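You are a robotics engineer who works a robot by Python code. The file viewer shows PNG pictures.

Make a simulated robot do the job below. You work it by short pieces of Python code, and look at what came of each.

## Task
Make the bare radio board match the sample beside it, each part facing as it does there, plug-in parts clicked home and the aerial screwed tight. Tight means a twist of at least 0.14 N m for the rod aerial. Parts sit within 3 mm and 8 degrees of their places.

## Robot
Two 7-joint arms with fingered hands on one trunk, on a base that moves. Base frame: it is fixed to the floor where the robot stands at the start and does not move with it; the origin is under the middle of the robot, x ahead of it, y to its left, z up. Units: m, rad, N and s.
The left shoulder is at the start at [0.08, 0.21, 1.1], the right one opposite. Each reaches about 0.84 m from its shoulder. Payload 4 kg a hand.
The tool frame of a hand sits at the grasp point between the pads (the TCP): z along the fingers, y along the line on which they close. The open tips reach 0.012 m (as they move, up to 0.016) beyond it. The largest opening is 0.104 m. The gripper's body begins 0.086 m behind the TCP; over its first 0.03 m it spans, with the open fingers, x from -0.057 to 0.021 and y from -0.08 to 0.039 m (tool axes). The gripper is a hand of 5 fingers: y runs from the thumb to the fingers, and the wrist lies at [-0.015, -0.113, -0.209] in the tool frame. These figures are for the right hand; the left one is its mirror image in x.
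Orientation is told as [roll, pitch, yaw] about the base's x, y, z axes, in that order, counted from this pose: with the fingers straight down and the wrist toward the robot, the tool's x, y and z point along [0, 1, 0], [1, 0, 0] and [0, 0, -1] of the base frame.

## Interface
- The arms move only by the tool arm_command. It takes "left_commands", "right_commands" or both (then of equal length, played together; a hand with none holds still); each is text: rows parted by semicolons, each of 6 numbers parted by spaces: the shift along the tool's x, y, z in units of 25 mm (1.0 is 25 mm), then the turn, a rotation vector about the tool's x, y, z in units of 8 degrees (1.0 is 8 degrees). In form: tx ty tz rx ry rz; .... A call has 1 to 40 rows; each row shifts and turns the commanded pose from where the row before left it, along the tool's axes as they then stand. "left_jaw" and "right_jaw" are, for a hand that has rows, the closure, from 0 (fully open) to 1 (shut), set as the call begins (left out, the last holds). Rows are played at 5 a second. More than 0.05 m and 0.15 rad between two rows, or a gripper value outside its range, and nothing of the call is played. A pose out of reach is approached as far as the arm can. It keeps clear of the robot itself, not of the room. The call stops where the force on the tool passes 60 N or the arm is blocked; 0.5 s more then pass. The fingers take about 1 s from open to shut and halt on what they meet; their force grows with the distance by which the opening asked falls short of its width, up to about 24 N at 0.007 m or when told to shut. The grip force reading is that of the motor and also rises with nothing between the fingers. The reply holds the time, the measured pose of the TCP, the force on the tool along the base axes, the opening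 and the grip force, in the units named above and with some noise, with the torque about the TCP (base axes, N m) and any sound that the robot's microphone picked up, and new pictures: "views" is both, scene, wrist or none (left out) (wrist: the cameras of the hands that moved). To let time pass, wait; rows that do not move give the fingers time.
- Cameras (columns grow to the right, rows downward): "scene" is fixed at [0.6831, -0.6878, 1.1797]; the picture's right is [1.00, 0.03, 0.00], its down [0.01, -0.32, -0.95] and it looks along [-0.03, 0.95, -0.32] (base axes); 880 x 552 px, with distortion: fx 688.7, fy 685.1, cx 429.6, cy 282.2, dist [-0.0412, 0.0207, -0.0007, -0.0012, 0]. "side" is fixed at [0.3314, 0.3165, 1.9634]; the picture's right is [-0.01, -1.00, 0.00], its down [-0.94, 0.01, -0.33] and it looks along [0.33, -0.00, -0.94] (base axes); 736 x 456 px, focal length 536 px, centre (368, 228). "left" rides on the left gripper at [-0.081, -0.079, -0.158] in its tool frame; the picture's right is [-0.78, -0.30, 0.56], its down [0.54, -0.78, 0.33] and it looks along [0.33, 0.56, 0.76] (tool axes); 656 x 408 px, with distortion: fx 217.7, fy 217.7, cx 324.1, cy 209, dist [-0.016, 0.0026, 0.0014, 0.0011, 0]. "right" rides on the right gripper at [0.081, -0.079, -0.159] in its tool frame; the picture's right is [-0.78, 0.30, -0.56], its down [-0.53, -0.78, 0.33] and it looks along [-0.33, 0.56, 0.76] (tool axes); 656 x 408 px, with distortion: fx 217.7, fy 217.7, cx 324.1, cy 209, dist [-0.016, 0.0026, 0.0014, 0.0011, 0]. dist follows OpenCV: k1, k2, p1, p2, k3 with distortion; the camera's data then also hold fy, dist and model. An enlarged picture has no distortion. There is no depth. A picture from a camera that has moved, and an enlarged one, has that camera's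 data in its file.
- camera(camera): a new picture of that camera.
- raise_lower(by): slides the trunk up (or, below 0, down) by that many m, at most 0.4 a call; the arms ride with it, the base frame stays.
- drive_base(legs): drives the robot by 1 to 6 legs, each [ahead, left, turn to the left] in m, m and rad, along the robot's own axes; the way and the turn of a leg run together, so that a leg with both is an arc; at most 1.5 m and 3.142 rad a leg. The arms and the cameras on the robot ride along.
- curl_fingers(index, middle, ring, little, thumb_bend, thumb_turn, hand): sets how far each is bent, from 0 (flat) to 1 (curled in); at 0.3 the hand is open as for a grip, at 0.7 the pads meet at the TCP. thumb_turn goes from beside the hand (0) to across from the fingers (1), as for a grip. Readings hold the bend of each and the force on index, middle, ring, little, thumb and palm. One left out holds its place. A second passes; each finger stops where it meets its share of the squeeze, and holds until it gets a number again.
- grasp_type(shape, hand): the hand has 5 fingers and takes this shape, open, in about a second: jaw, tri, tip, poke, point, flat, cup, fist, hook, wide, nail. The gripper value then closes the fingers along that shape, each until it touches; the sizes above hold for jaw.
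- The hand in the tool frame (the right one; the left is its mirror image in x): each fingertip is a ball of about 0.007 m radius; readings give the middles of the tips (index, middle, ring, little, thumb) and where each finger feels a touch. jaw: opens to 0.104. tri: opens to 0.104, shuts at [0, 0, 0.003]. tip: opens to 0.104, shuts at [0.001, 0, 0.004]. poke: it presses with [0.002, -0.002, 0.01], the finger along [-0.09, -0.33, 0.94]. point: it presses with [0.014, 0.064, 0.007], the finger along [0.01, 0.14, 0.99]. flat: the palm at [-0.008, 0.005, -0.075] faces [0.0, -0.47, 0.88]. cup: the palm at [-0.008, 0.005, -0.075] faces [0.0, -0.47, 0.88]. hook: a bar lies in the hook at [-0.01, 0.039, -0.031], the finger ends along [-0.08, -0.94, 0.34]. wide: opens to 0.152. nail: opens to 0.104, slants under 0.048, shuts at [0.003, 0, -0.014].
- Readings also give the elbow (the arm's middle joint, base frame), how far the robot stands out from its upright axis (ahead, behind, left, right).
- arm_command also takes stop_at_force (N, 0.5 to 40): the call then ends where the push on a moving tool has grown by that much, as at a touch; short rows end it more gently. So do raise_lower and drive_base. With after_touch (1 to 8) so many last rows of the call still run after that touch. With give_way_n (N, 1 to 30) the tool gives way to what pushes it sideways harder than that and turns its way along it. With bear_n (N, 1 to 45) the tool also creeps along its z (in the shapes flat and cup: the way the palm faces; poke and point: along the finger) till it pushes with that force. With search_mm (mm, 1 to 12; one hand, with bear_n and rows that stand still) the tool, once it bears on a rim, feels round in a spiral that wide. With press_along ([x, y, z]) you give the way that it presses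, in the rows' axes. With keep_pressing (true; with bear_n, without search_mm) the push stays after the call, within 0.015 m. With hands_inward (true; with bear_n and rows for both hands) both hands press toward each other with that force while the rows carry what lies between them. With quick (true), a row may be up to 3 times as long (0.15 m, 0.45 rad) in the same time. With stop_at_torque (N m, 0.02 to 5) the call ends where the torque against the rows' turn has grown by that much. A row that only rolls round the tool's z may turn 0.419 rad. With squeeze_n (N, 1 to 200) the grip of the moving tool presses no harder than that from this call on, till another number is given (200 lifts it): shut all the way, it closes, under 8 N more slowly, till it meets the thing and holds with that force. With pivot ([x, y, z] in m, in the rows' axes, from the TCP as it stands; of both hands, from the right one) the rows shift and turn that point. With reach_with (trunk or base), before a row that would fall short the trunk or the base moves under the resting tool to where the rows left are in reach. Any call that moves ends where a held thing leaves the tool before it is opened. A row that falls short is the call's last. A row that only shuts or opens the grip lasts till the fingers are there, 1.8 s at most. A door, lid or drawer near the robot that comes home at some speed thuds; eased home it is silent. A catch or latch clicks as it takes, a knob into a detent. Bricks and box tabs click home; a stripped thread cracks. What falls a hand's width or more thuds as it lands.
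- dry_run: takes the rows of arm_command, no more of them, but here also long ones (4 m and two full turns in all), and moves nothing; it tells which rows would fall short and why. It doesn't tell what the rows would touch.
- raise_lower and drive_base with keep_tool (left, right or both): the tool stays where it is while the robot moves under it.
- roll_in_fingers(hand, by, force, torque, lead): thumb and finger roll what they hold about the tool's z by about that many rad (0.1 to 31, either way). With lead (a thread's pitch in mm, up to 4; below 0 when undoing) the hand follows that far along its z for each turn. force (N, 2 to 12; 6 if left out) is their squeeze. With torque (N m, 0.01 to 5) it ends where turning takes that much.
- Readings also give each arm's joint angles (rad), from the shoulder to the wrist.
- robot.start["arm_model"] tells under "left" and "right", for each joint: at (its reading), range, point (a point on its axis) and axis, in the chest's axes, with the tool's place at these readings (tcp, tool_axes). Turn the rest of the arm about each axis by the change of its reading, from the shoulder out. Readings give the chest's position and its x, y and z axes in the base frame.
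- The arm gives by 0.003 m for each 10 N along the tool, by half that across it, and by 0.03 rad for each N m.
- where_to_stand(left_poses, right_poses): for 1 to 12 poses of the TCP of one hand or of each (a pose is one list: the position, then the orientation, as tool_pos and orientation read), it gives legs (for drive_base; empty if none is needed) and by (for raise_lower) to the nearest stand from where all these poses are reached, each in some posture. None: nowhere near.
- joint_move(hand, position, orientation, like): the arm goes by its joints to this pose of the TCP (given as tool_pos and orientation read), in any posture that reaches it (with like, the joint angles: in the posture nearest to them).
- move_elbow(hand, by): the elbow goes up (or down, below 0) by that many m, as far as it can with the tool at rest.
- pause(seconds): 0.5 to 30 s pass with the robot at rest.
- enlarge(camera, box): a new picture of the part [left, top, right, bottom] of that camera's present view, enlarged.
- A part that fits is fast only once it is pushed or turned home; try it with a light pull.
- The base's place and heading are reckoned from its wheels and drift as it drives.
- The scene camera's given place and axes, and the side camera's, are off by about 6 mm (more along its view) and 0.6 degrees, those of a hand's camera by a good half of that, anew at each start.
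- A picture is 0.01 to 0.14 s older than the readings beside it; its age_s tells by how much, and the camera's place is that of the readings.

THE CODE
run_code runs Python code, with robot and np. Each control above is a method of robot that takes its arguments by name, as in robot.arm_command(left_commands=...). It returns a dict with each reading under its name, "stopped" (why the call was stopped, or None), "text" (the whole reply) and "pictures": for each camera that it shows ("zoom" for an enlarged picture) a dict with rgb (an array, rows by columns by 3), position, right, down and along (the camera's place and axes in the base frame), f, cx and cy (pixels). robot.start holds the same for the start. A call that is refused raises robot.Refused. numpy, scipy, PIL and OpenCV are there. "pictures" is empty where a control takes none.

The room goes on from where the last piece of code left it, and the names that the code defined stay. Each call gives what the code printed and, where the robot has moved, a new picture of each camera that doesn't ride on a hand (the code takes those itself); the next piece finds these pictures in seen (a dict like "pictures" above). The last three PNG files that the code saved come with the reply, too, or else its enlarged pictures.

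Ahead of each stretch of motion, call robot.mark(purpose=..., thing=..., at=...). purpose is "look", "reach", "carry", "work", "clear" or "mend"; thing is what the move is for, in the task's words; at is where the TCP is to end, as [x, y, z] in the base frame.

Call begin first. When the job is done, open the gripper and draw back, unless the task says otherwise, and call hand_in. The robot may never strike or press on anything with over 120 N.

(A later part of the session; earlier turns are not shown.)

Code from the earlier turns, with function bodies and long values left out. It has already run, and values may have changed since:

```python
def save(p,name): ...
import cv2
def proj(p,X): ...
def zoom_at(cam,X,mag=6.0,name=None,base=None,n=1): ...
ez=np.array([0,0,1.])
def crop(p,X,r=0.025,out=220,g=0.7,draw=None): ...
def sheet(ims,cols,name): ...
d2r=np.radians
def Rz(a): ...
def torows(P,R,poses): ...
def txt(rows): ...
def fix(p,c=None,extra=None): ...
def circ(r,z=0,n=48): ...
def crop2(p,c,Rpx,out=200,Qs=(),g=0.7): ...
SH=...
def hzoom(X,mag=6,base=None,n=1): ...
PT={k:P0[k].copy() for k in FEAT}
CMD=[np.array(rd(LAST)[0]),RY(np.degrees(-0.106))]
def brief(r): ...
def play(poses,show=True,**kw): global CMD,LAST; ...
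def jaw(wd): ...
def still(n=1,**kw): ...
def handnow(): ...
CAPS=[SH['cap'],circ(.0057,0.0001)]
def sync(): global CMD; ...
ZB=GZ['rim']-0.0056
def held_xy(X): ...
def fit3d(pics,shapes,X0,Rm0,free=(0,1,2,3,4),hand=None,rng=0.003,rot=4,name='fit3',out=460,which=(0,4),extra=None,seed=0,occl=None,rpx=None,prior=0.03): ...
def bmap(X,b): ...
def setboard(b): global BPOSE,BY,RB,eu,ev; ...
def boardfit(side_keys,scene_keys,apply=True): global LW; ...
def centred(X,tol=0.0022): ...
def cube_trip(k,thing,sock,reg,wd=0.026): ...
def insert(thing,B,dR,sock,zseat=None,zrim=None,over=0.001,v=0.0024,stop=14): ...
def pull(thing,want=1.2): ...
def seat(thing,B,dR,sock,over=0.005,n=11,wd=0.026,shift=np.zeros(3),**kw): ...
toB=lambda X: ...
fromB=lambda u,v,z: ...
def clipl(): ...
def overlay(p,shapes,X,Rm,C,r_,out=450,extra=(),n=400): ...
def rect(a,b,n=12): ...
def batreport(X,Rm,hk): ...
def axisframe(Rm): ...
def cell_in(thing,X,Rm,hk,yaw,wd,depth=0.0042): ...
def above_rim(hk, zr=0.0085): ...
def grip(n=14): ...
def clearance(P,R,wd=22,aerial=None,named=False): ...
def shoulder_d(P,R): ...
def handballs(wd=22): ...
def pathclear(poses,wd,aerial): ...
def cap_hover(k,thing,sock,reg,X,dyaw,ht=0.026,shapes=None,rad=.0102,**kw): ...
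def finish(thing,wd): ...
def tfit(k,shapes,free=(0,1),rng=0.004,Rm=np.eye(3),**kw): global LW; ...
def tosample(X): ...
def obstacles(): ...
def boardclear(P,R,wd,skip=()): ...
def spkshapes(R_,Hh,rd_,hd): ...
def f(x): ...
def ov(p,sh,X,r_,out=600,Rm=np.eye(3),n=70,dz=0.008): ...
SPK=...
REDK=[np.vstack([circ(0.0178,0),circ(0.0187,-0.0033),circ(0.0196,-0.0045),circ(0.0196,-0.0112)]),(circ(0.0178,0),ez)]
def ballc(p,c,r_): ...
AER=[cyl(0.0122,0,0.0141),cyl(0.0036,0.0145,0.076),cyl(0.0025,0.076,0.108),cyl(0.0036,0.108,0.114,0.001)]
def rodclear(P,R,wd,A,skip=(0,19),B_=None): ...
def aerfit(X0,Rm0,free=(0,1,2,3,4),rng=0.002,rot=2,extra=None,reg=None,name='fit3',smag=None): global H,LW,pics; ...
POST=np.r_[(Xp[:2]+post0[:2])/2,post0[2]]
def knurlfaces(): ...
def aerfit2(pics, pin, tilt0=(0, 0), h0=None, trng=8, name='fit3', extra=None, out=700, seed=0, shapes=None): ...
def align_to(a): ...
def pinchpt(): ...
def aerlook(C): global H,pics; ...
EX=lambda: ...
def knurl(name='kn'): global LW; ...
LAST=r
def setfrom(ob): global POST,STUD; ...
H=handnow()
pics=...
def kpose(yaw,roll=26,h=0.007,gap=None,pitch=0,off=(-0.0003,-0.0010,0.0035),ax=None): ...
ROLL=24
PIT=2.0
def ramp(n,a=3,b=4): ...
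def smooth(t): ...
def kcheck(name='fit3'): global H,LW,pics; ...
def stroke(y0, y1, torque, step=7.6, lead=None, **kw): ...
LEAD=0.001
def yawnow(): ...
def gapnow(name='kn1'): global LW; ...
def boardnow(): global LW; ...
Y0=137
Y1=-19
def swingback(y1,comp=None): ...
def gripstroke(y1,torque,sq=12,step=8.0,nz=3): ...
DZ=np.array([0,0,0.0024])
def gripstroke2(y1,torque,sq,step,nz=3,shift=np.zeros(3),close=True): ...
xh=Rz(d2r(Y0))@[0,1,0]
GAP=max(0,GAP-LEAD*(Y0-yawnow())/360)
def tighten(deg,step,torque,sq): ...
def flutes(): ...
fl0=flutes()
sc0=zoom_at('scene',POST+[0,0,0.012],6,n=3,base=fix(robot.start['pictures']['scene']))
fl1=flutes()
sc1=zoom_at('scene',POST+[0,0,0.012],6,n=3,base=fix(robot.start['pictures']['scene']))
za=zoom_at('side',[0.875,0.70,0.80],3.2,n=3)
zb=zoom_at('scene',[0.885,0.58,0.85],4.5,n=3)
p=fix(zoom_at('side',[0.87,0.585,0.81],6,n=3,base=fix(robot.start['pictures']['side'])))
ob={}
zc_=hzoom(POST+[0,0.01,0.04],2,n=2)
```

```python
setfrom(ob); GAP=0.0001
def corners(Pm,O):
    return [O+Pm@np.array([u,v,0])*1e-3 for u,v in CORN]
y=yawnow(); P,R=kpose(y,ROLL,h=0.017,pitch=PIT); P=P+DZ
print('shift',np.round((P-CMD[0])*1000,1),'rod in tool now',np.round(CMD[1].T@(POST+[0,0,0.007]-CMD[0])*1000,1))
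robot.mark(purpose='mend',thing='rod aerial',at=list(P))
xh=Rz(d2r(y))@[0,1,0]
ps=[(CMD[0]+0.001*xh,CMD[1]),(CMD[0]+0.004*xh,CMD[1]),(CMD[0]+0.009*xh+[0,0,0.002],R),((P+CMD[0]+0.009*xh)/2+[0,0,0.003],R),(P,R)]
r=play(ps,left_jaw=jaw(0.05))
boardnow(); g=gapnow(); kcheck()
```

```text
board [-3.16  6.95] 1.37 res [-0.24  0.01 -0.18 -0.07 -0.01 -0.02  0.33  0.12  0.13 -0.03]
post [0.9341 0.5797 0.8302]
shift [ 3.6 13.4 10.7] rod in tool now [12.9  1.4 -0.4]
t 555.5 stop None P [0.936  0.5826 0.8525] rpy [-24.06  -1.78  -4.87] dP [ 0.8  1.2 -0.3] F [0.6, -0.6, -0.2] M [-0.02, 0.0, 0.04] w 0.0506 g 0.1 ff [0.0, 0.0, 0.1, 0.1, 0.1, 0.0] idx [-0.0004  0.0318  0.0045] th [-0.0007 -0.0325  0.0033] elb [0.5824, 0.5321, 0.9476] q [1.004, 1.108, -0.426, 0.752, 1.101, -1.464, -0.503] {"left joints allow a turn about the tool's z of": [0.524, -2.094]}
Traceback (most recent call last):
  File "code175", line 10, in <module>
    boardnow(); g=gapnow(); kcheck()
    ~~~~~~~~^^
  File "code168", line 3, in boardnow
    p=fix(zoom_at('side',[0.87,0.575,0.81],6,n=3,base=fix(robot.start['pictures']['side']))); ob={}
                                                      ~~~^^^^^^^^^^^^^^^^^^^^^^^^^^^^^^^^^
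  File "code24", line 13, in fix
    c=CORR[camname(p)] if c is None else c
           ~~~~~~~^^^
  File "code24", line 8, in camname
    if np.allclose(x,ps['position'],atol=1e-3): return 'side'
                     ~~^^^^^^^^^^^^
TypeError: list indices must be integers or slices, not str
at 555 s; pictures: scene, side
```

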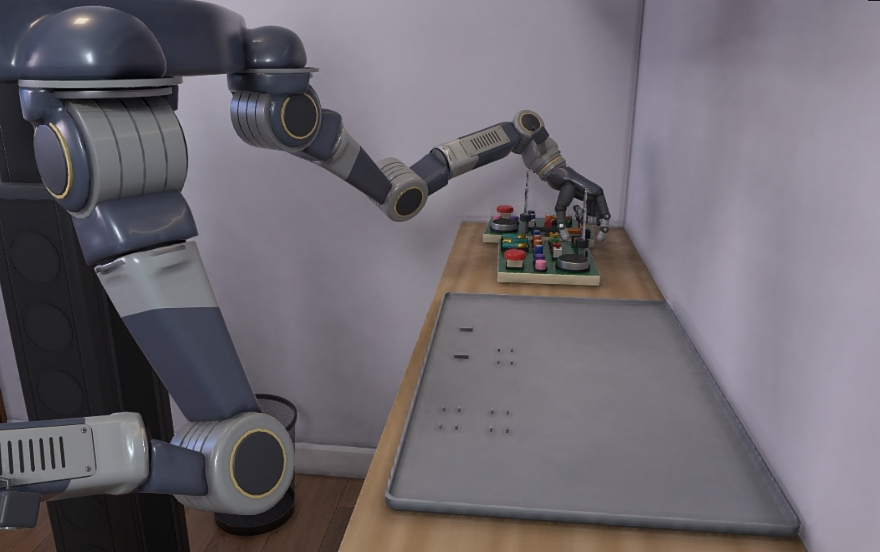

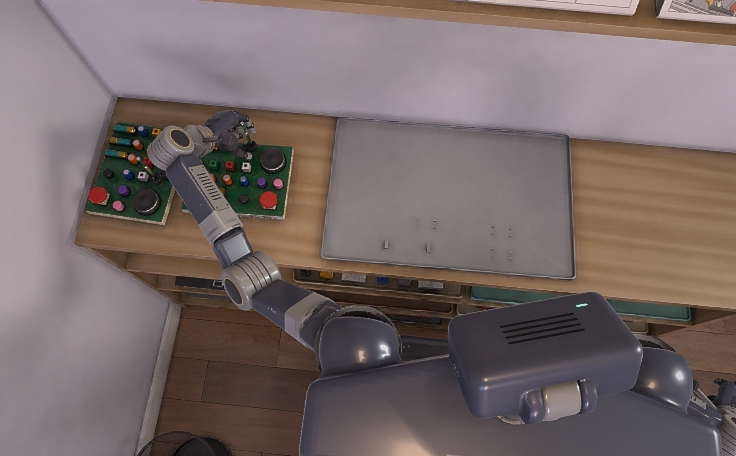

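```python
ps=robot.start['pictures']['side']
boardnow(); g=gapnow(); kcheck()
```

```text
board [-3.13  6.97] 1.37 res [-0.24  0.01 -0.17 -0.07 -0.02 -0.03  0.32  0.13  0.14 -0.04]
post [0.9342 0.5798 0.8302]
post moved [0.03 0.02 0.  ]
gap 0.17 dx -0.23
knurl middle in tool [ 5.1 -2.1 13.8] hand-cmd [ 0.7 -0.7 -0.7]
at 555 s; pictures: kn1.png, fit3.png
```

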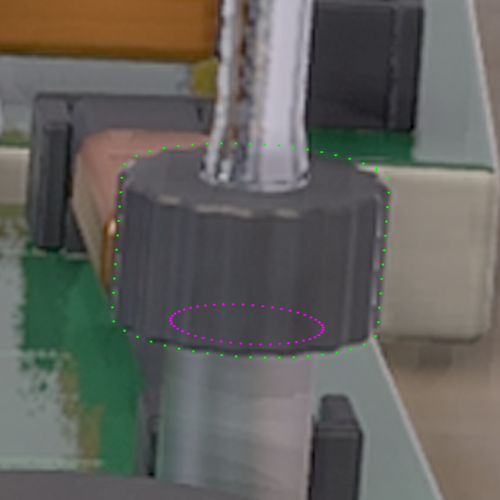

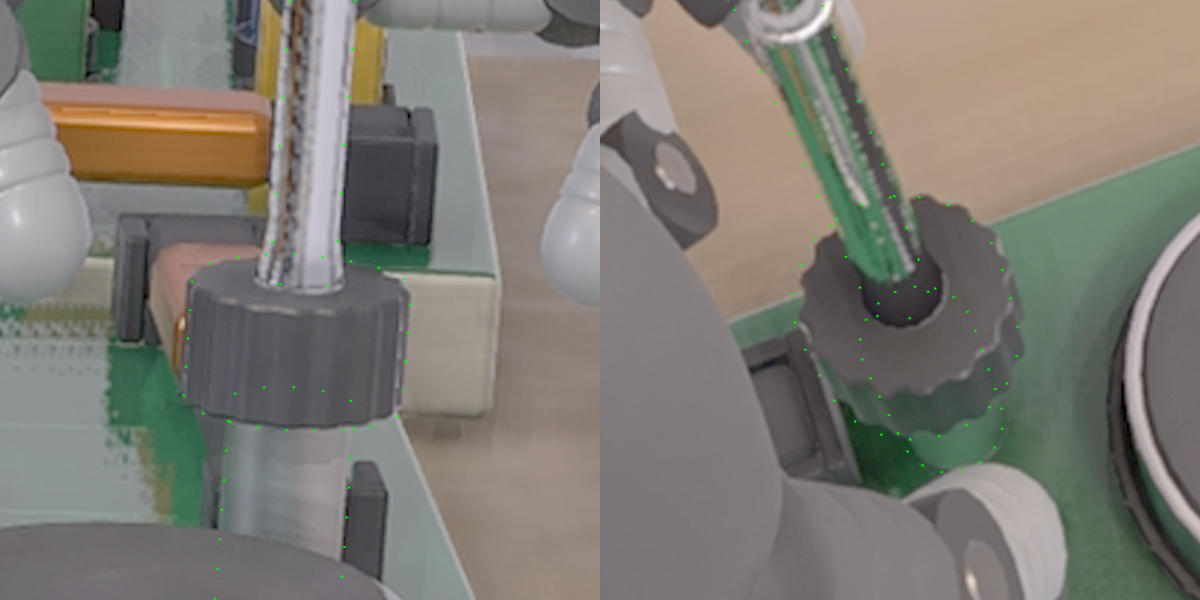

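```python
def unwrapk(p,A,z=0.0141,r0=0.0095,r1=0.0140,n=720,m=46):
    p=p if p.get('fixed') else fix(p); th=np.linspace(0,2*np.pi,n,endpoint=False); rr=np.linspace(r0,r1,m)
    Xs=np.array([[A[0]+q*np.cos(t),A[1]+q*np.sin(t),A[2]+z] for q in rr for t in th]); uv=proj(p,Xs).astype(np.float32)
    return cv2.remap(np.asarray(p['rgb']),uv[:,0].reshape(m,n),uv[:,1].reshape(m,n),cv2.INTER_CUBIC)
fl2=flutes(); POSTold=np.array([0.9317,0.5663,0.8302])
def gam(i): return (255*(i/255.)**0.55).astype(np.uint8)
ims=[gam(cv2.resize(unwrapk(fl0,POSTold),None,fx=2,fy=2.5)),gam(cv2.resize(unwrapk(fl2,POST),None,fx=2,fy=2.5))]
def sidewrap(p,A,n=720,m=40):
    p=p if p.get('fixed') else fix(p); th=np.linspace(0,2*np.pi,n,endpoint=False); zz=np.linspace(0.0165,0.0,m)
    Xs=np.array([[A[0]+0.012*np.cos(t),A[1]+0.012*np.sin(t),A[2]+q] for q in zz for t in th]); uv=proj(p,Xs).astype(np.float32)
    return cv2.remap(np.asarray(p['rgb']),uv[:,0].reshape(m,n),uv[:,1].reshape(m,n),cv2.INTER_CUBIC)
sc2=zoom_at('scene',POST+[0,0,0.012],6,n=5,base=fix(robot.start['pictures']['scene']))
ims+=[gam(cv2.resize(sidewrap(sc0,POSTold-[0.0003,0,0]),None,fx=2,fy=2.5)),gam(cv2.resize(sidewrap(sc2,POST-[0.0003,0,0]),None,fx=2,fy=2.5))]
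sheet(ims,1,'unw')
```

```text
at 555 s; pictures: unw.png
```

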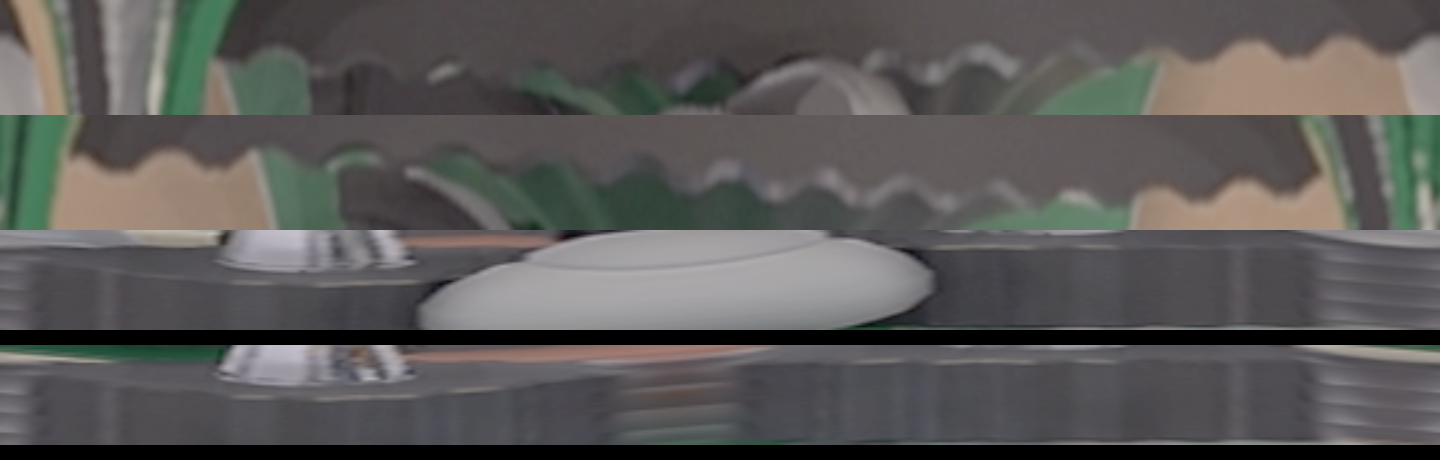

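```python
print(boardclear(*CMD,104,skip=('post','stud')))
robot.mark(purpose='mend',thing='rod aerial',at=list(CMD[0]))
r=robot.grasp_type(shape='tri',hand='left'); LAST=r; brief(r); print(r['left_fingertips'],r['left_bend']); print(sync())
zb=zoom_at('scene',POST+[0,0,0.03],5,n=2); save(zb,'b.png')
```

```text
{'sq4': 16.6, 'r4': 17.2, 'r5': 31.0}
t 556.4 stop None P [0.9359 0.5827 0.8523] rpy [-24.06  -1.78  -4.76] dP [ 0.7  1.3 -0.5] F [0.3, -0.3, 0.2] M [0.0, 0.0, 0.01] w 0.0944 g 0.0 ff [0.0, 0.0, 0.0, 0.1, 0.0, 0.1] idx [-0.0074  0.0568  0.0038] th [ 0.     -0.0584  0.002 ] elb [0.5824, 0.5321, 0.9476] q [1.005, 1.107, -0.426, 0.752, 1.101, -1.464, -0.501] {}
[[-0.0074, 0.0568, 0.0038], [0.0094, 0.0538, 0.0037], [0.0245, -0.0072, -0.0557], [0.0372, -0.0083, -0.0624], [0.0, -0.0584, 0.002]] [0.32, 0.34, 0.95, 0.96, 0.33, 0.98]
(array([ 1.07, -0.12,  0.31]), array([ 0.02, -0.06,  0.04]))
at 557 s; pictures: scene, side, b.png
```

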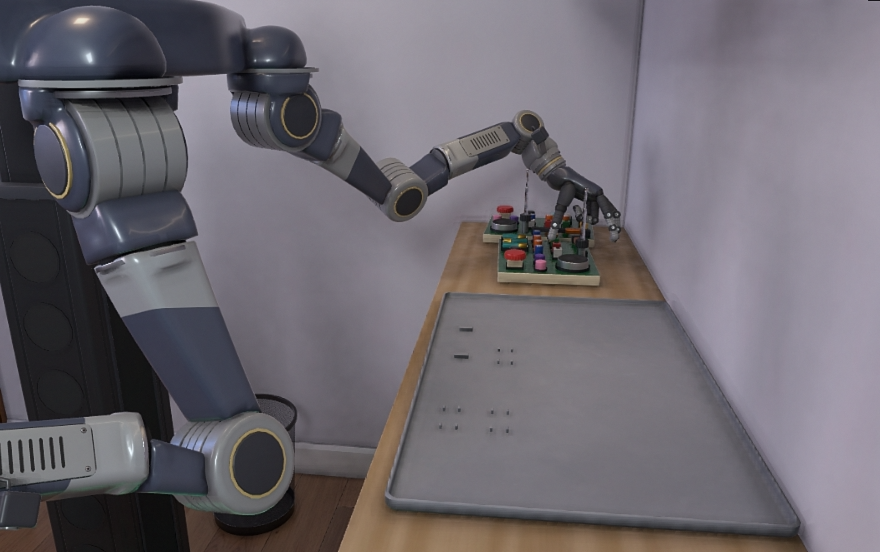

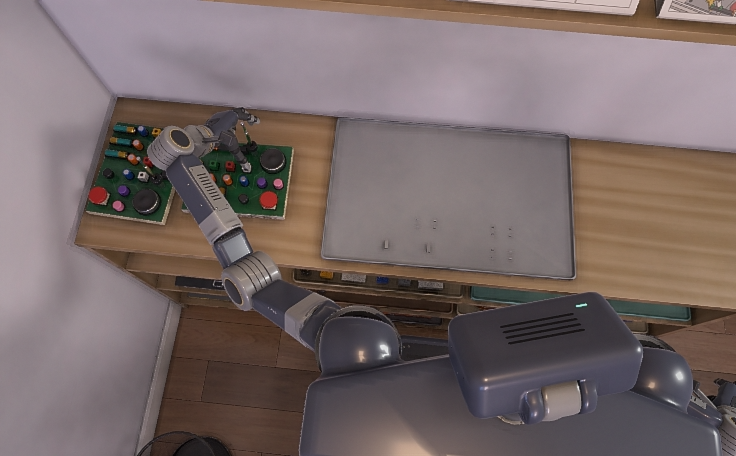

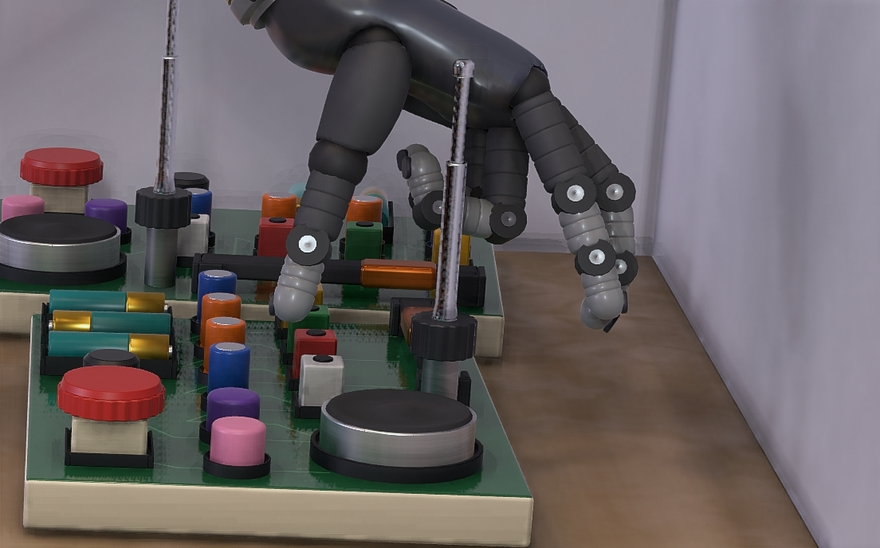

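```python
ROLL2=21; OFF3=(0.0005,-0.0008,0.0033); YT0=108
def kp3(y,h=0.007,roll=ROLL2): return kpose(y,roll,h=h,pitch=PIT,off=OFF3)
y0=yawnow(); n=17; e=CMD[0]-kp3(y0,0.0194,ROLL)[0]; seq=[]
for s in ramp(n,2,3):
    P,R=kp3(y0+(YT0-y0)*s,0.0194-0.0114*smooth((s-0.25)/0.7),ROLL+(ROLL2-ROLL)*s); seq.append((P+e*(1-min(1,3*s)),R))
seq+=[seq[-1]]
rows=np.array(torows(*CMD,seq)); print(np.linalg.norm(rows[:,3:],axis=1).max()*d2r(8),min(rodclear(p_,q_,38,POST,skip=(0,1,7,8,9,10,19,20))[0] for p_,q_ in seq))
d=robot.dry_run(left_commands=txt(rows))['text']; assert d.startswith('every row'),d
robot.mark(purpose='mend',thing='rod aerial',at=list(seq[-1][0]))
r=play(seq,left_jaw=jaw(0.036)); print(r['left_fingertips']); print(sync())
kcheck()
def tipsview(name='tips'):
    t=np.array(LAST['left_fingertips']); out=[]
    for p_ in pics.values():
        p_=fix(p_); C=POST+[0,0,0.007]
        out.append(crop2(p_,proj(p_,C)[0],0.04*p_['f']/np.linalg.norm(C-p_['position']),600,[ballc(p_,H[0]+H[1]@t[i],0.007) for i in (0,1,4)],0.8))
    sheet(out,2,name)
    for i in (0,1,4):
        Wp=H[0]+H[1]@t[i]-POST; print(i,'x_h,y_h,height',np.round([Wp@(Rz(d2r(yawnow()))@[0,1,0])*1000,Wp@(Rz(d2r(yawnow()))@[1,0,0])*1000,Wp[2]*1000],1))
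tipsview()
```

```text
0.13229806625970866 8.9
t 560.3 stop None P [0.9328 0.5806 0.8431] rpy [-21.08  -1.95 108.12] dP [-0.5  0.4  1.6] F [-0.1, -0.5, 0.0] M [-0.03, 0.01, 0.0] w 0.0343 g 0.1 ff [0.0, 0.1, 0.0, 0.1, 0.1, 0.1] idx [-0.0087  0.0247  0.004 ] th [-0.0003 -0.0262  0.0026] elb [0.6137, 0.444, 0.8957] q [0.625, 0.89, -0.504, 1.182, -0.354, -1.775, 1.751] {"left joints allow a turn about the tool's z of": [4.363, -1.571]}
[[-0.0087, 0.0247, 0.004], [0.0091, 0.0258, 0.004], [0.0245, -0.0072, -0.0557], [0.0372, -0.0083, -0.0624], [-0.0003, -0.0262, 0.0026]]
(array([-1.39,  0.23, -0.7 ]), array([ 0.02,  0.09, -0.02]))
Traceback (most recent call last):
  File "code165", line 16, in kcheck
    sheet([ov(p,AER[:2]+[cyl(0.007,-0.028-GAP,-GAP)],A,0.035,600,dz=-0.012,n=50) for p in pics.values()],2,name)
           ~~^^^^^^^^^^^^^^^^^^^^^^^^^^^^^^^^^^^^^^^^^^^^^^^^^^^^^^^^^^^^^^^^^^^
  File "code125", line 22, in ov
    o=overlay(p,sh,X,Rm,X-[0,0,dz],r_,out,n=n); return o[0] if isinstance(o,tuple) else o
  File "code71", line 5, in overlay
    return crop2(p,proj(p,C)[0],r_*p['f']/np.linalg.norm(C-p['position']),out,Qs,0.5)
  File "code24", line 55, in crop2
    im=gam(cv2.warpAffine(np.asarray(p['rgb']),M,(out,out),flags=cv2.INTER_CUBIC),g).copy()
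       ~~~^^^^^^^^^^^^^^^^^^^^^^^^^^^^^^^^^^^^^^^^^^^^^^^^^^^^^^^^^^^^^^^^^^^^^^^^^^
TypeError: gam() takes 1 positional argument but 2 were given
at 560 s; pictures: scene, side, 1783_zoom.png, 1784_zoom.png, 1785_zoom.png
```

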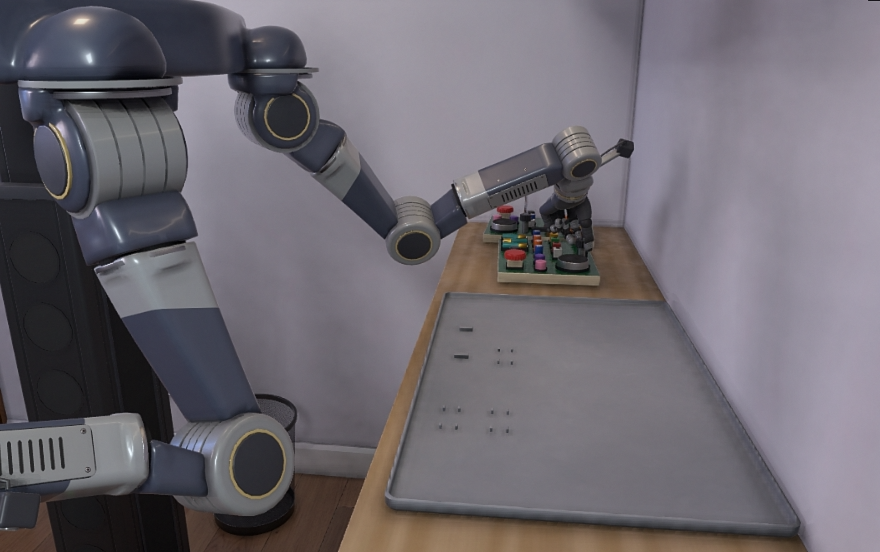

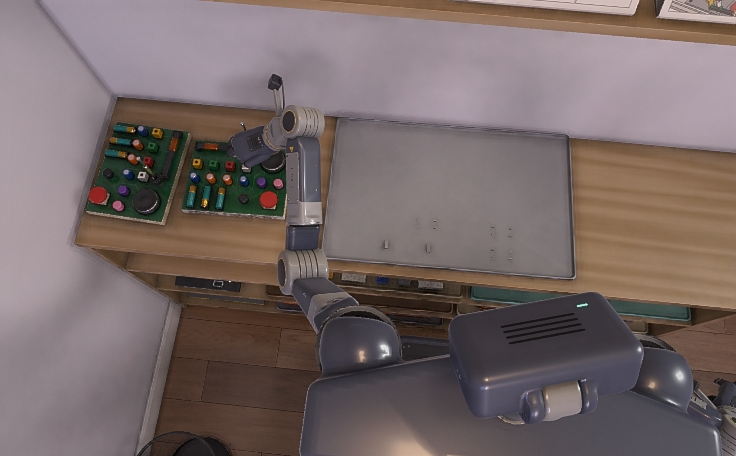

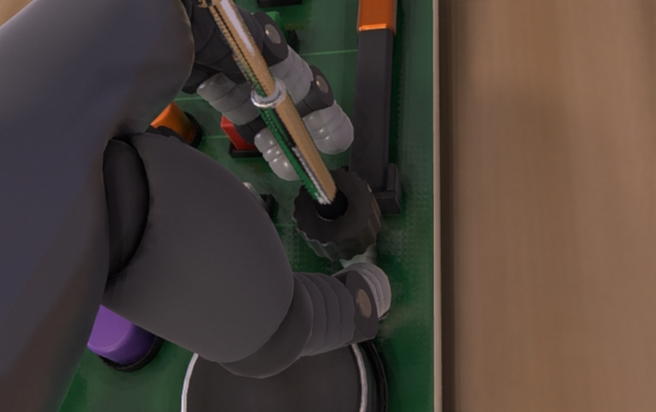

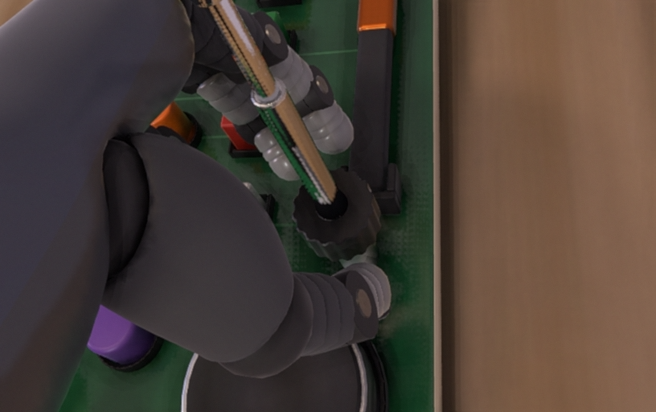

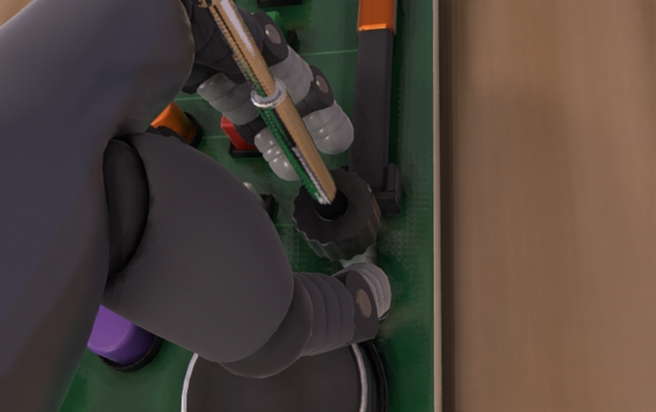

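```python
def gam(i,g=0.55): return (255*(np.asarray(i)/255.)**g).astype(np.uint8)
kcheck()
def tipsview(name='tips'):
    t=np.array(LAST['left_fingertips']); out=[]
    for p_ in pics.values():
        p_=fix(p_); C=POST+[0,0,0.007]
        out.append(crop2(p_,proj(p_,C)[0],0.04*p_['f']/np.linalg.norm(C-p_['position']),600,[np.repeat(ballc(p_,H[0]+H[1]@t[i],0.007),2,0) for i in (0,1,4)],0.6))
    sheet(out,2,name)
    for i in (0,1,4):
        Wp=H[0]+H[1]@t[i]-POST; print(i,'x_h,y_h,height',np.round([Wp@(Rz(d2r(yawnow()))@[0,1,0])*1000,Wp@(Rz(d2r(yawnow()))@[1,0,0])*1000,Wp[2]*1000],1))
tipsview()
LW=1.0; Xk_,_=fit3d([pics['left']],[AER[0],(circ(0.0118,0.0141),ez),(circ(0.0046,0.0145),ez)],POST+[0,0,GAP],np.eye(3),free=(0,1),rng=0.0015,hand=H,name='hk',rpx=0.025)
print('knurl by the hand camera minus post',np.round((Xk_-POST)*1000,2),'in tool',np.round(H[1].T@(Xk_+[0,0,0.007]-H[0])*1000,2))
```

```text
knurl middle in tool [ 0.4 -1.4  3.5] hand-cmd [ 1.   0.2 -0.1]
0 x_h,y_h,height [-8.6 26.  10.8]
1 x_h,y_h,height [ 8.  27.3  4.4]
4 x_h,y_h,height [ -0.4 -24.9   7.4]
knurl by the hand camera minus post [0.91 0.12 0.1 ] in tool [-0.47 -1.53  3.81]
at 560 s; pictures: fit3.png, tips.png, hk.png
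```

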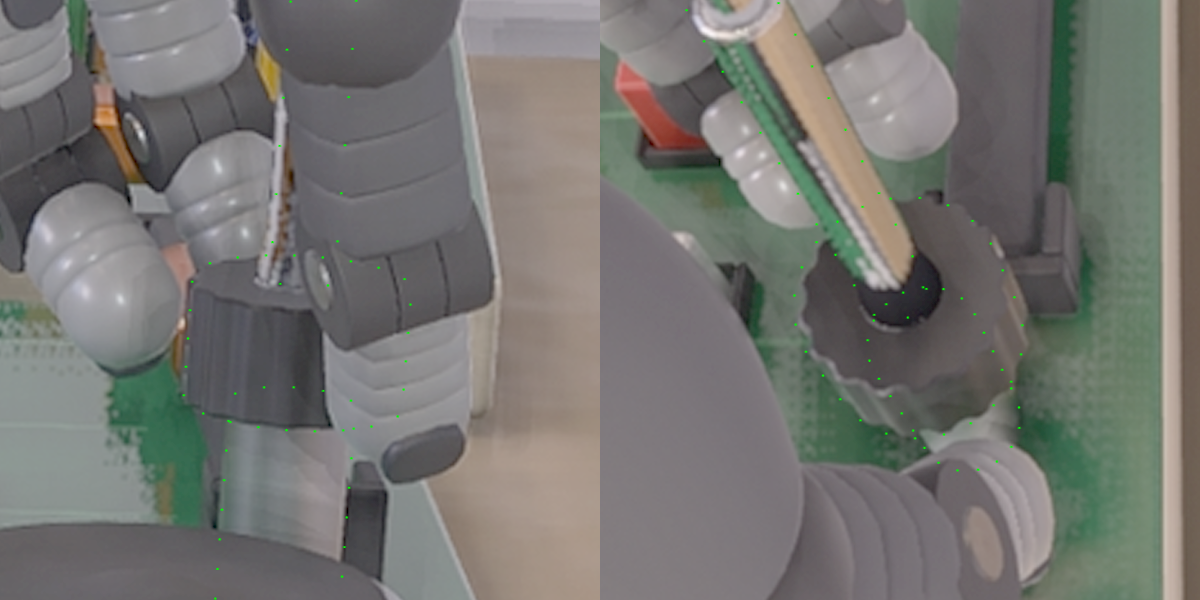

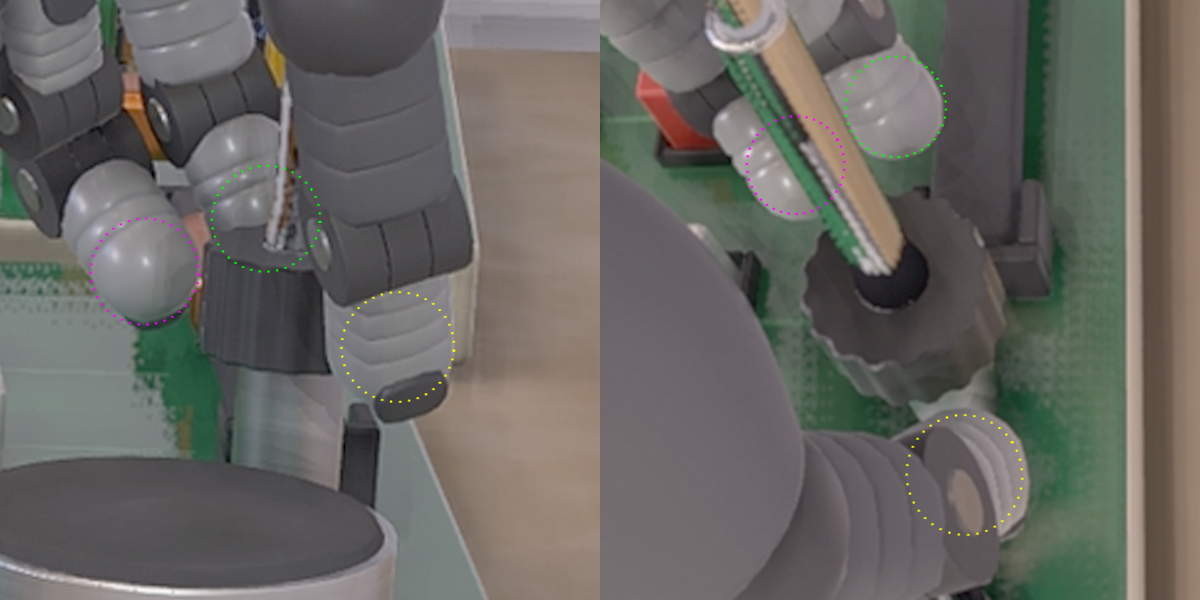

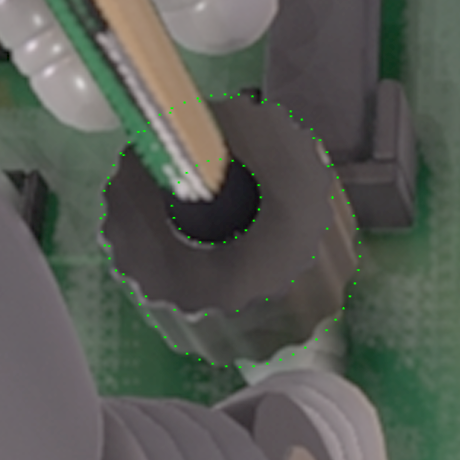

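```python
robot.mark(purpose='work',thing='rod aerial',at=list(CMD[0]))
fl2=flutes(); Hfl2=H
r=still(3,left_jaw=1.0,squeeze_n=20); print(r['left_fingertips'])
```

```text
t 562.2 stop None P [0.9329 0.5804 0.8428] rpy [-21.03  -2.01 107.89] dP [ 1.  -0.   1.9] F [2.4, -2.0, -0.1] M [-0.02, 0.03, 0.04] w 0.016 g 20.1 ff [9.4, 7.0, 0.1, 0.0, 18.8, 0.0] idx [-0.0094  0.0139  0.0044] th [-0.0002 -0.0185  0.003 ] elb [0.6115, 0.4438, 0.8935] q [0.627, 0.888, -0.504, 1.183, -0.353, -1.773, 1.749] {'left_mean force': [0.57, -0.25, 0.37], 'left_touch': [[-0.0066, 0.0095, 0.002], [0.0066, 0.0104, 0.004], None, None, [-0.0009, -0.0132, 0.0024]], "left joints allow a turn about the tool's z of": [4.363, -1.571]}
[[-0.0094, 0.0139, 0.0044], [0.0087, 0.0142, 0.0024], [0.024, -0.0064, -0.0628], [0.0366, -0.0072, -0.0684], [-0.0002, -0.0185, 0.003]]
at 562 s; pictures: scene, side, 1796_zoom.png, 1797_zoom.png, 1798_zoom.png
```

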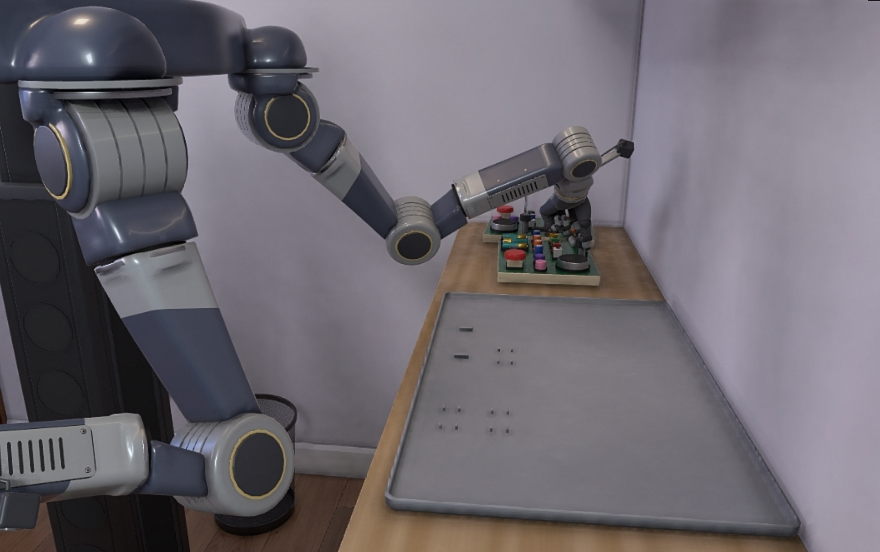

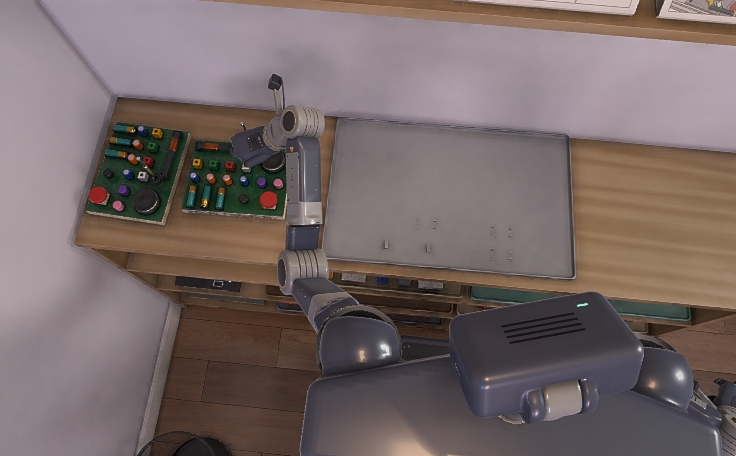

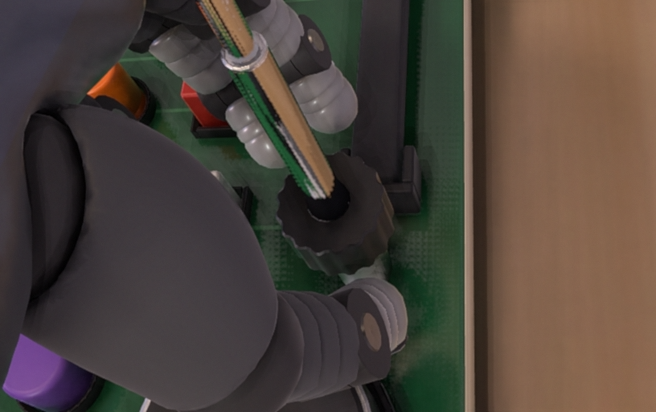

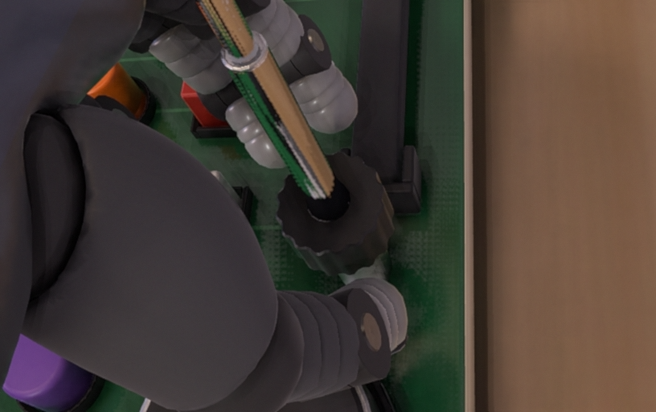

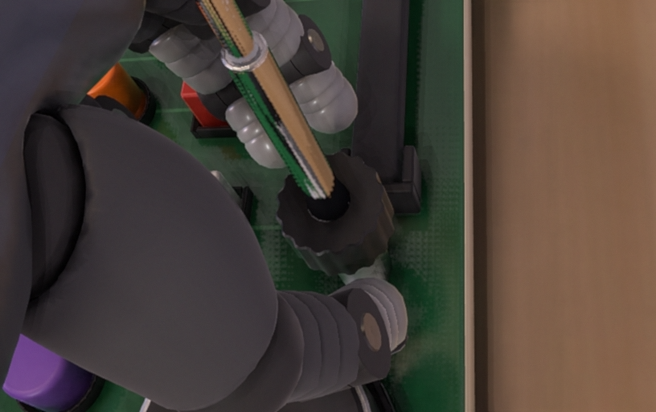

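```python
def twist(angles,torque,**kw):
    P0,R0_=CMD; c=np.r_[POST[:2],0]+(CMD[0]-H[0])*[1,1,0]; seq=[]
    for a in angles:
        Q=Rz(-d2r(a)); seq.append((c+Q@(P0-c),Q@R0_))
    d=robot.dry_run(left_commands=txt(torows(*CMD,seq)))['text']; assert d.startswith('every row'),d
    robot.mark(purpose='work',thing='rod aerial',at=list(seq[-1][0]))
    r=play(seq,stop_at_torque=torque,**kw); print(r['left_fingertips']); print(sync(),'yaw',yawnow()); return r
r=twist([4,8,12,16],0.17)
fl3=flutes(); H=handnow()
ims=[gam(cv2.resize(unwrapk(q,POST+[0.0009,0,0]),None,fx=2,fy=2.5)) for q in (fl2,fl3)]; sheet(ims,1,'unw')
sheet([crop(fix(q),POST+[0,0,0.01],0.03,450)[0] for q in (fl2,fl3)],2,'tight')
```

```text
t 563.7 stop None P [0.9316 0.5806 0.8409] rpy [-20.8   -2.01  92.36] dP [-0.6 -0.1  0. ] F [-1.4, -2.2, -0.2] M [-0.05, 0.02, 0.15] w 0.0155 g 20.4 ff [9.7, 11.9, 0.1, 0.1, 20.3, 0.1] idx [-0.0094  0.0139  0.0044] th [-0.0044 -0.0177  0.0036] elb [0.5835, 0.4516, 0.8815] q [0.742, 0.812, -0.543, 1.333, -0.248, -1.637, 1.503] {'left_touch': [[-0.007, 0.0093, 0.0025], [0.0059, 0.0096, 0.0044], None, None, [-0.0037, -0.0133, 0.0023]], "left joints allow a turn about the tool's z of": [3.665, -1.745]}
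[[-0.0094, 0.0139, 0.0044], [0.0092, 0.0113, 0.0027], [0.0247, -0.0042, -0.065], [0.0376, -0.0061, -0.071], [-0.0044, -0.0177, 0.0036]]
(array([-0.14,  0.35,  0.41]), array([ 0.02,  0.02, -0.01])) yaw 91.97019624426362
at 564 s; pictures: scene, side, unw.png, tight.png
```

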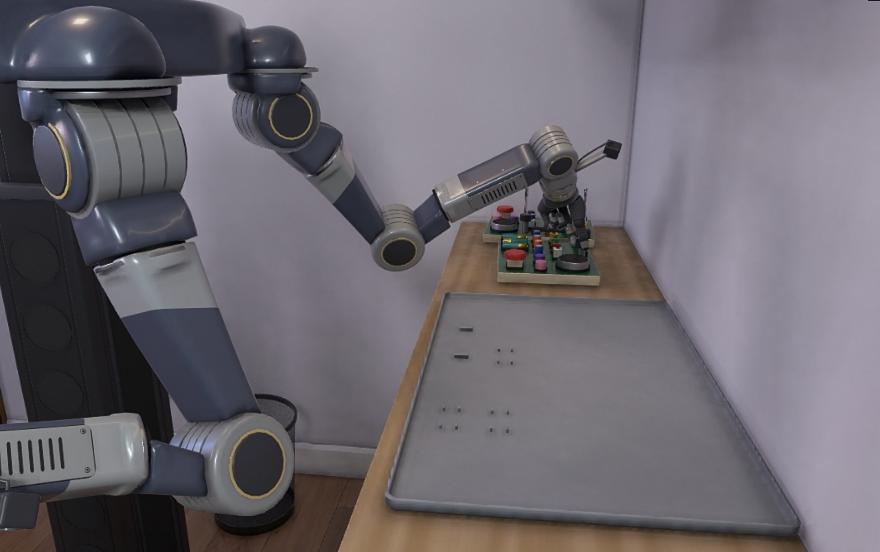

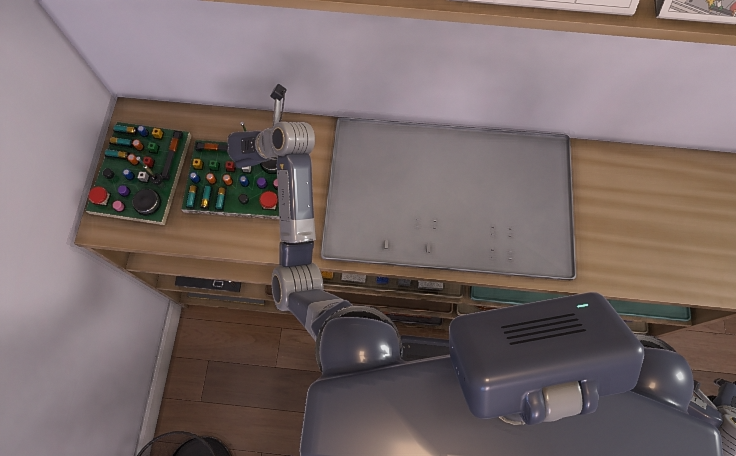

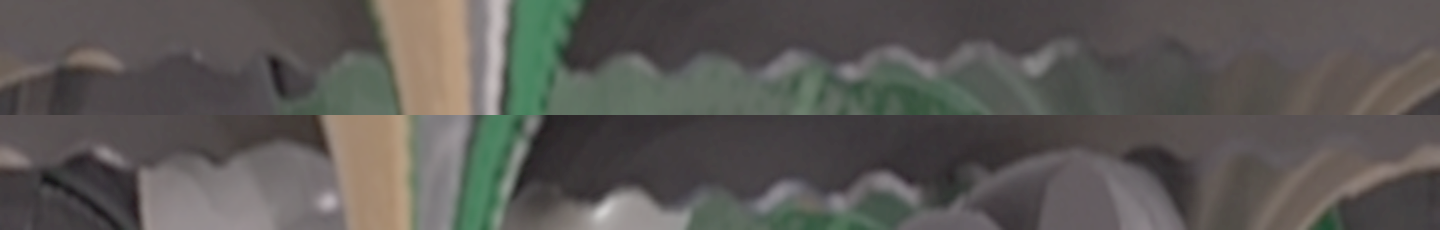

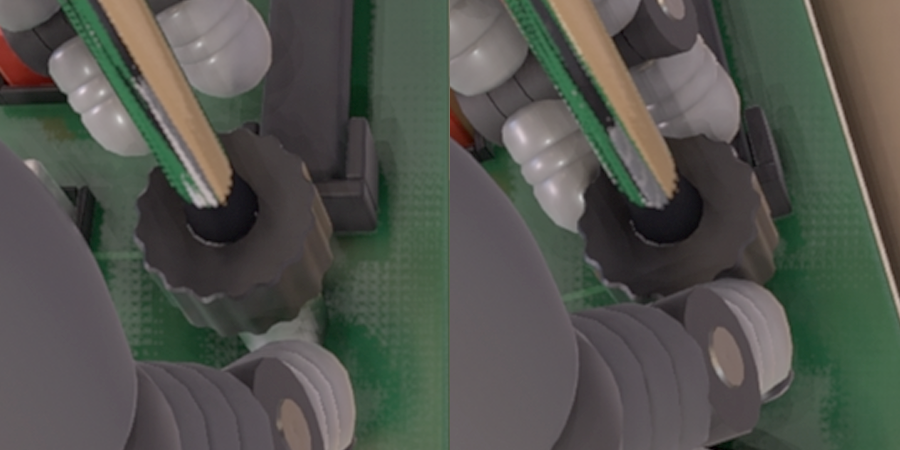

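```python
r=twist([4,8],0.08)
fl4=flutes(); H=handnow()
ims=[gam(cv2.resize(unwrapk(q,POST+[0.0009,0,0]),None,fx=2,fy=2.5)) for q in (fl2,fl3,fl4)]; sheet(ims,1,'unw')
sheet([crop(fix(q),POST+[0,0,0.01],0.03,450)[0] for q in (fl3,fl4)],2,'tight')
print('about the aerial axis',r['left_moment'][2]+np.cross(H[0]-POST,r['left_wrist_force'])[2])
```

```text
t 564.6 stop None P [0.932  0.581  0.8409] rpy [-20.86  -2.06  84.34] dP [-0.3 -0.4 -0.4] F [-3.3, -4.4, 0.3] M [-0.04, 0.02, 0.19] w 0.0153 g 20.6 ff [9.4, 11.9, 0.0, 0.0, 20.8, 0.0] idx [-0.0094  0.0139  0.0044] th [-0.0044 -0.0177  0.0036] elb [0.5752, 0.4584, 0.8711] q [0.796, 0.778, -0.543, 1.389, -0.182, -1.557, 1.363] {'left_touch': [[-0.0074, 0.0106, 0.0025], [0.0059, 0.0086, 0.0039], None, None, [-0.0035, -0.0133, 0.0032]], "left joints allow a turn about the tool's z of": [3.316, -1.745]}
[[-0.0094, 0.0139, 0.0044], [0.0092, 0.0113, 0.0027], [0.0247, -0.0042, -0.065], [0.0376, -0.0061, -0.071], [-0.0044, -0.0177, 0.0036]]
(array([-0.01,  0.06, -0.12]), array([-0.03,  0.03, -0.  ])) yaw 83.96577271833213
about the aerial axis 0.2024459434809949
at 565 s; pictures: scene, side, unw.png, tight.png
```

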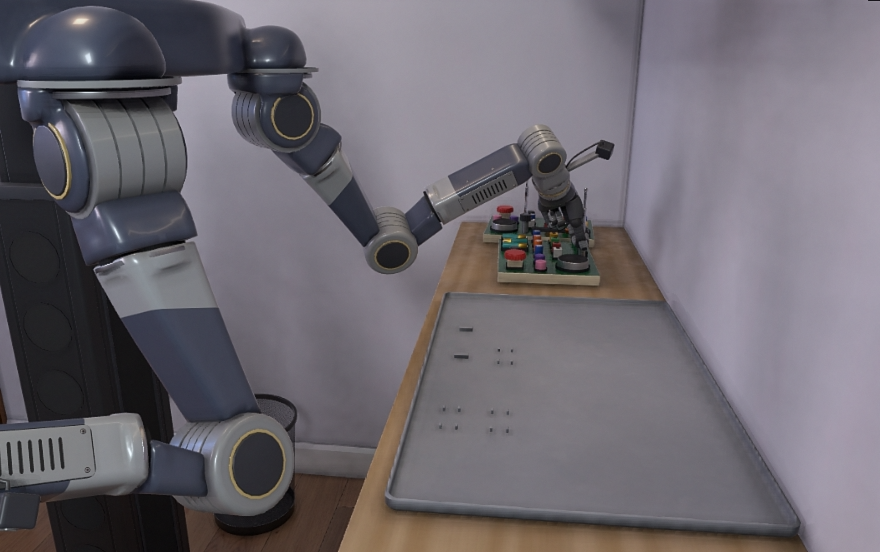

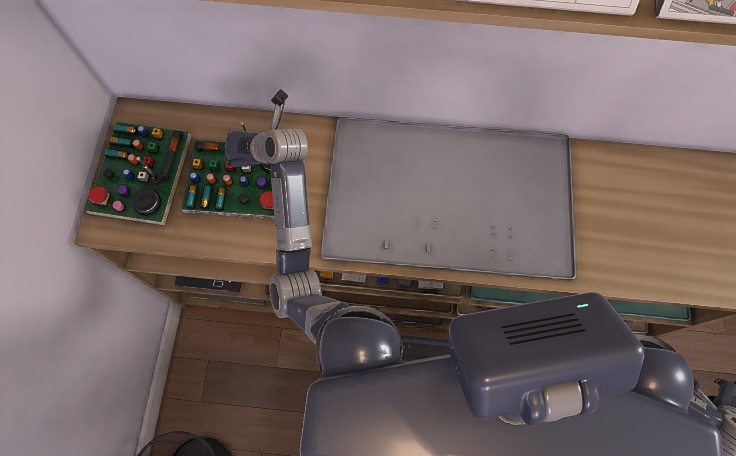

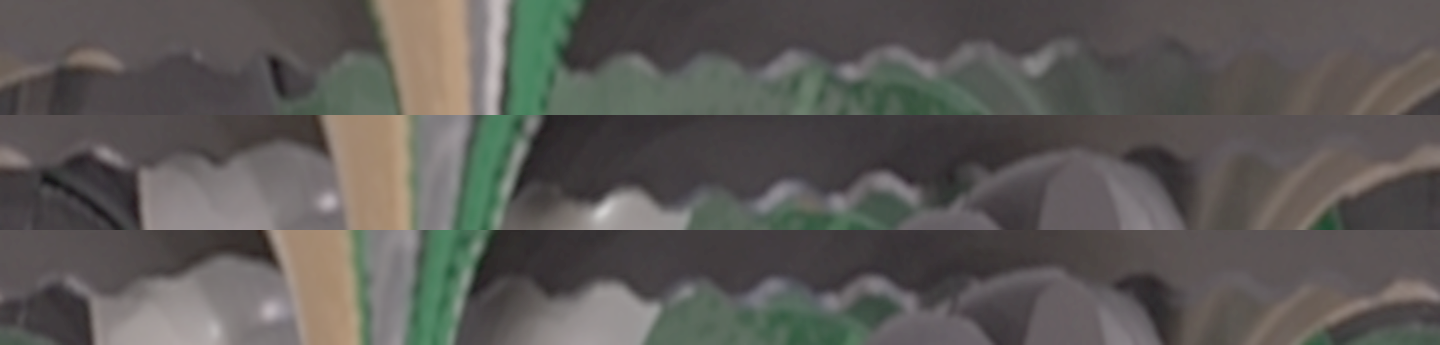

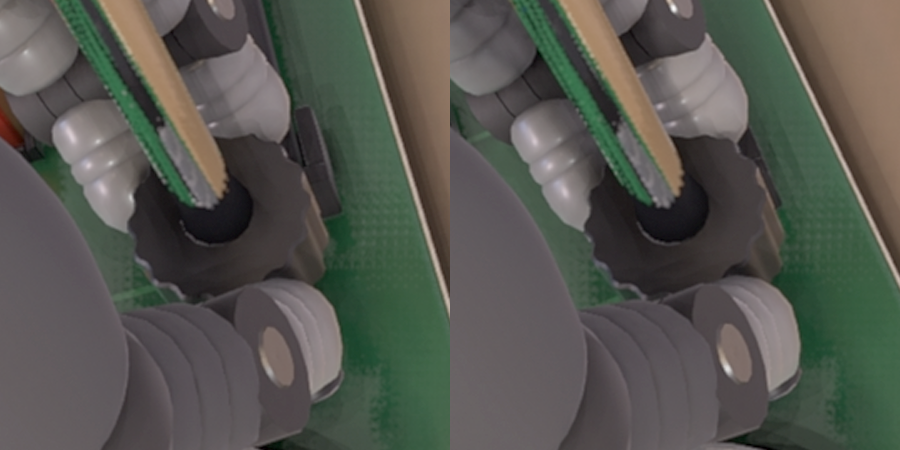

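```python
P0,R0_=CMD; c=np.r_[POST[:2],0]+(CMD[0]-H[0])*[1,1,0]; seq=[]
for a,f_ in ((3,0.5),(6,1.0)):
    Q=Rz(-d2r(a)); seq.append((c+Q@(P0-c)+f_*np.array([-0.0009,-0.0012,0]),Q@R0_))
robot.mark(purpose='work',thing='rod aerial',at=list(seq[-1][0]))
r=play(seq,stop_at_torque=0.05); print(r['left_fingertips'],sync())
fl5=flutes(); H=handnow()
ims=[gam(cv2.resize(unwrapk(q,POST+[0.0009,0,0]),None,fx=2,fy=2.5)) for q in (fl2,fl3,fl4,fl5)]; sheet(ims,1,'unw')
print('about the aerial axis',r['left_moment'][2]+np.cross(H[0]-POST,r['left_wrist_force'])[2], r.get('heard'))
```

```text
t 565.4 stop None P [0.9318 0.5806 0.841 ] rpy [-20.97  -2.01  78.38] dP [ 0.2  0.2 -0.1] F [0.1, -1.4, 0.8] M [-0.05, 0.01, 0.23] w 0.0157 g 20.4 ff [10.6, 11.3, 0.0, 0.0, 20.2, 0.0] idx [-0.0094  0.0139  0.0044] th [-0.0022 -0.0183  0.0032] elb [0.5649, 0.4626, 0.87] q [0.831, 0.761, -0.539, 1.421, -0.122, -1.51, 1.257] {'left_touch': [[-0.0079, 0.011, 0.0025], [0.0074, 0.0086, 0.0042], None, None, [-0.0009, -0.0141, 0.0033]], "left joints allow a turn about the tool's z of": [3.142, -1.92]}
[[-0.0094, 0.0139, 0.0044], [0.0107, 0.013, 0.0035], [0.0247, -0.0042, -0.065], [0.0376, -0.0061, -0.071], [-0.0022, -0.0183, 0.0032]] (array([ 0.33, -0.06,  0.16]), array([ 0.01, -0.03,  0.03]))
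about the aerial axis 0.2326039700777103 None
at 565 s; pictures: scene, side, unw.png
```

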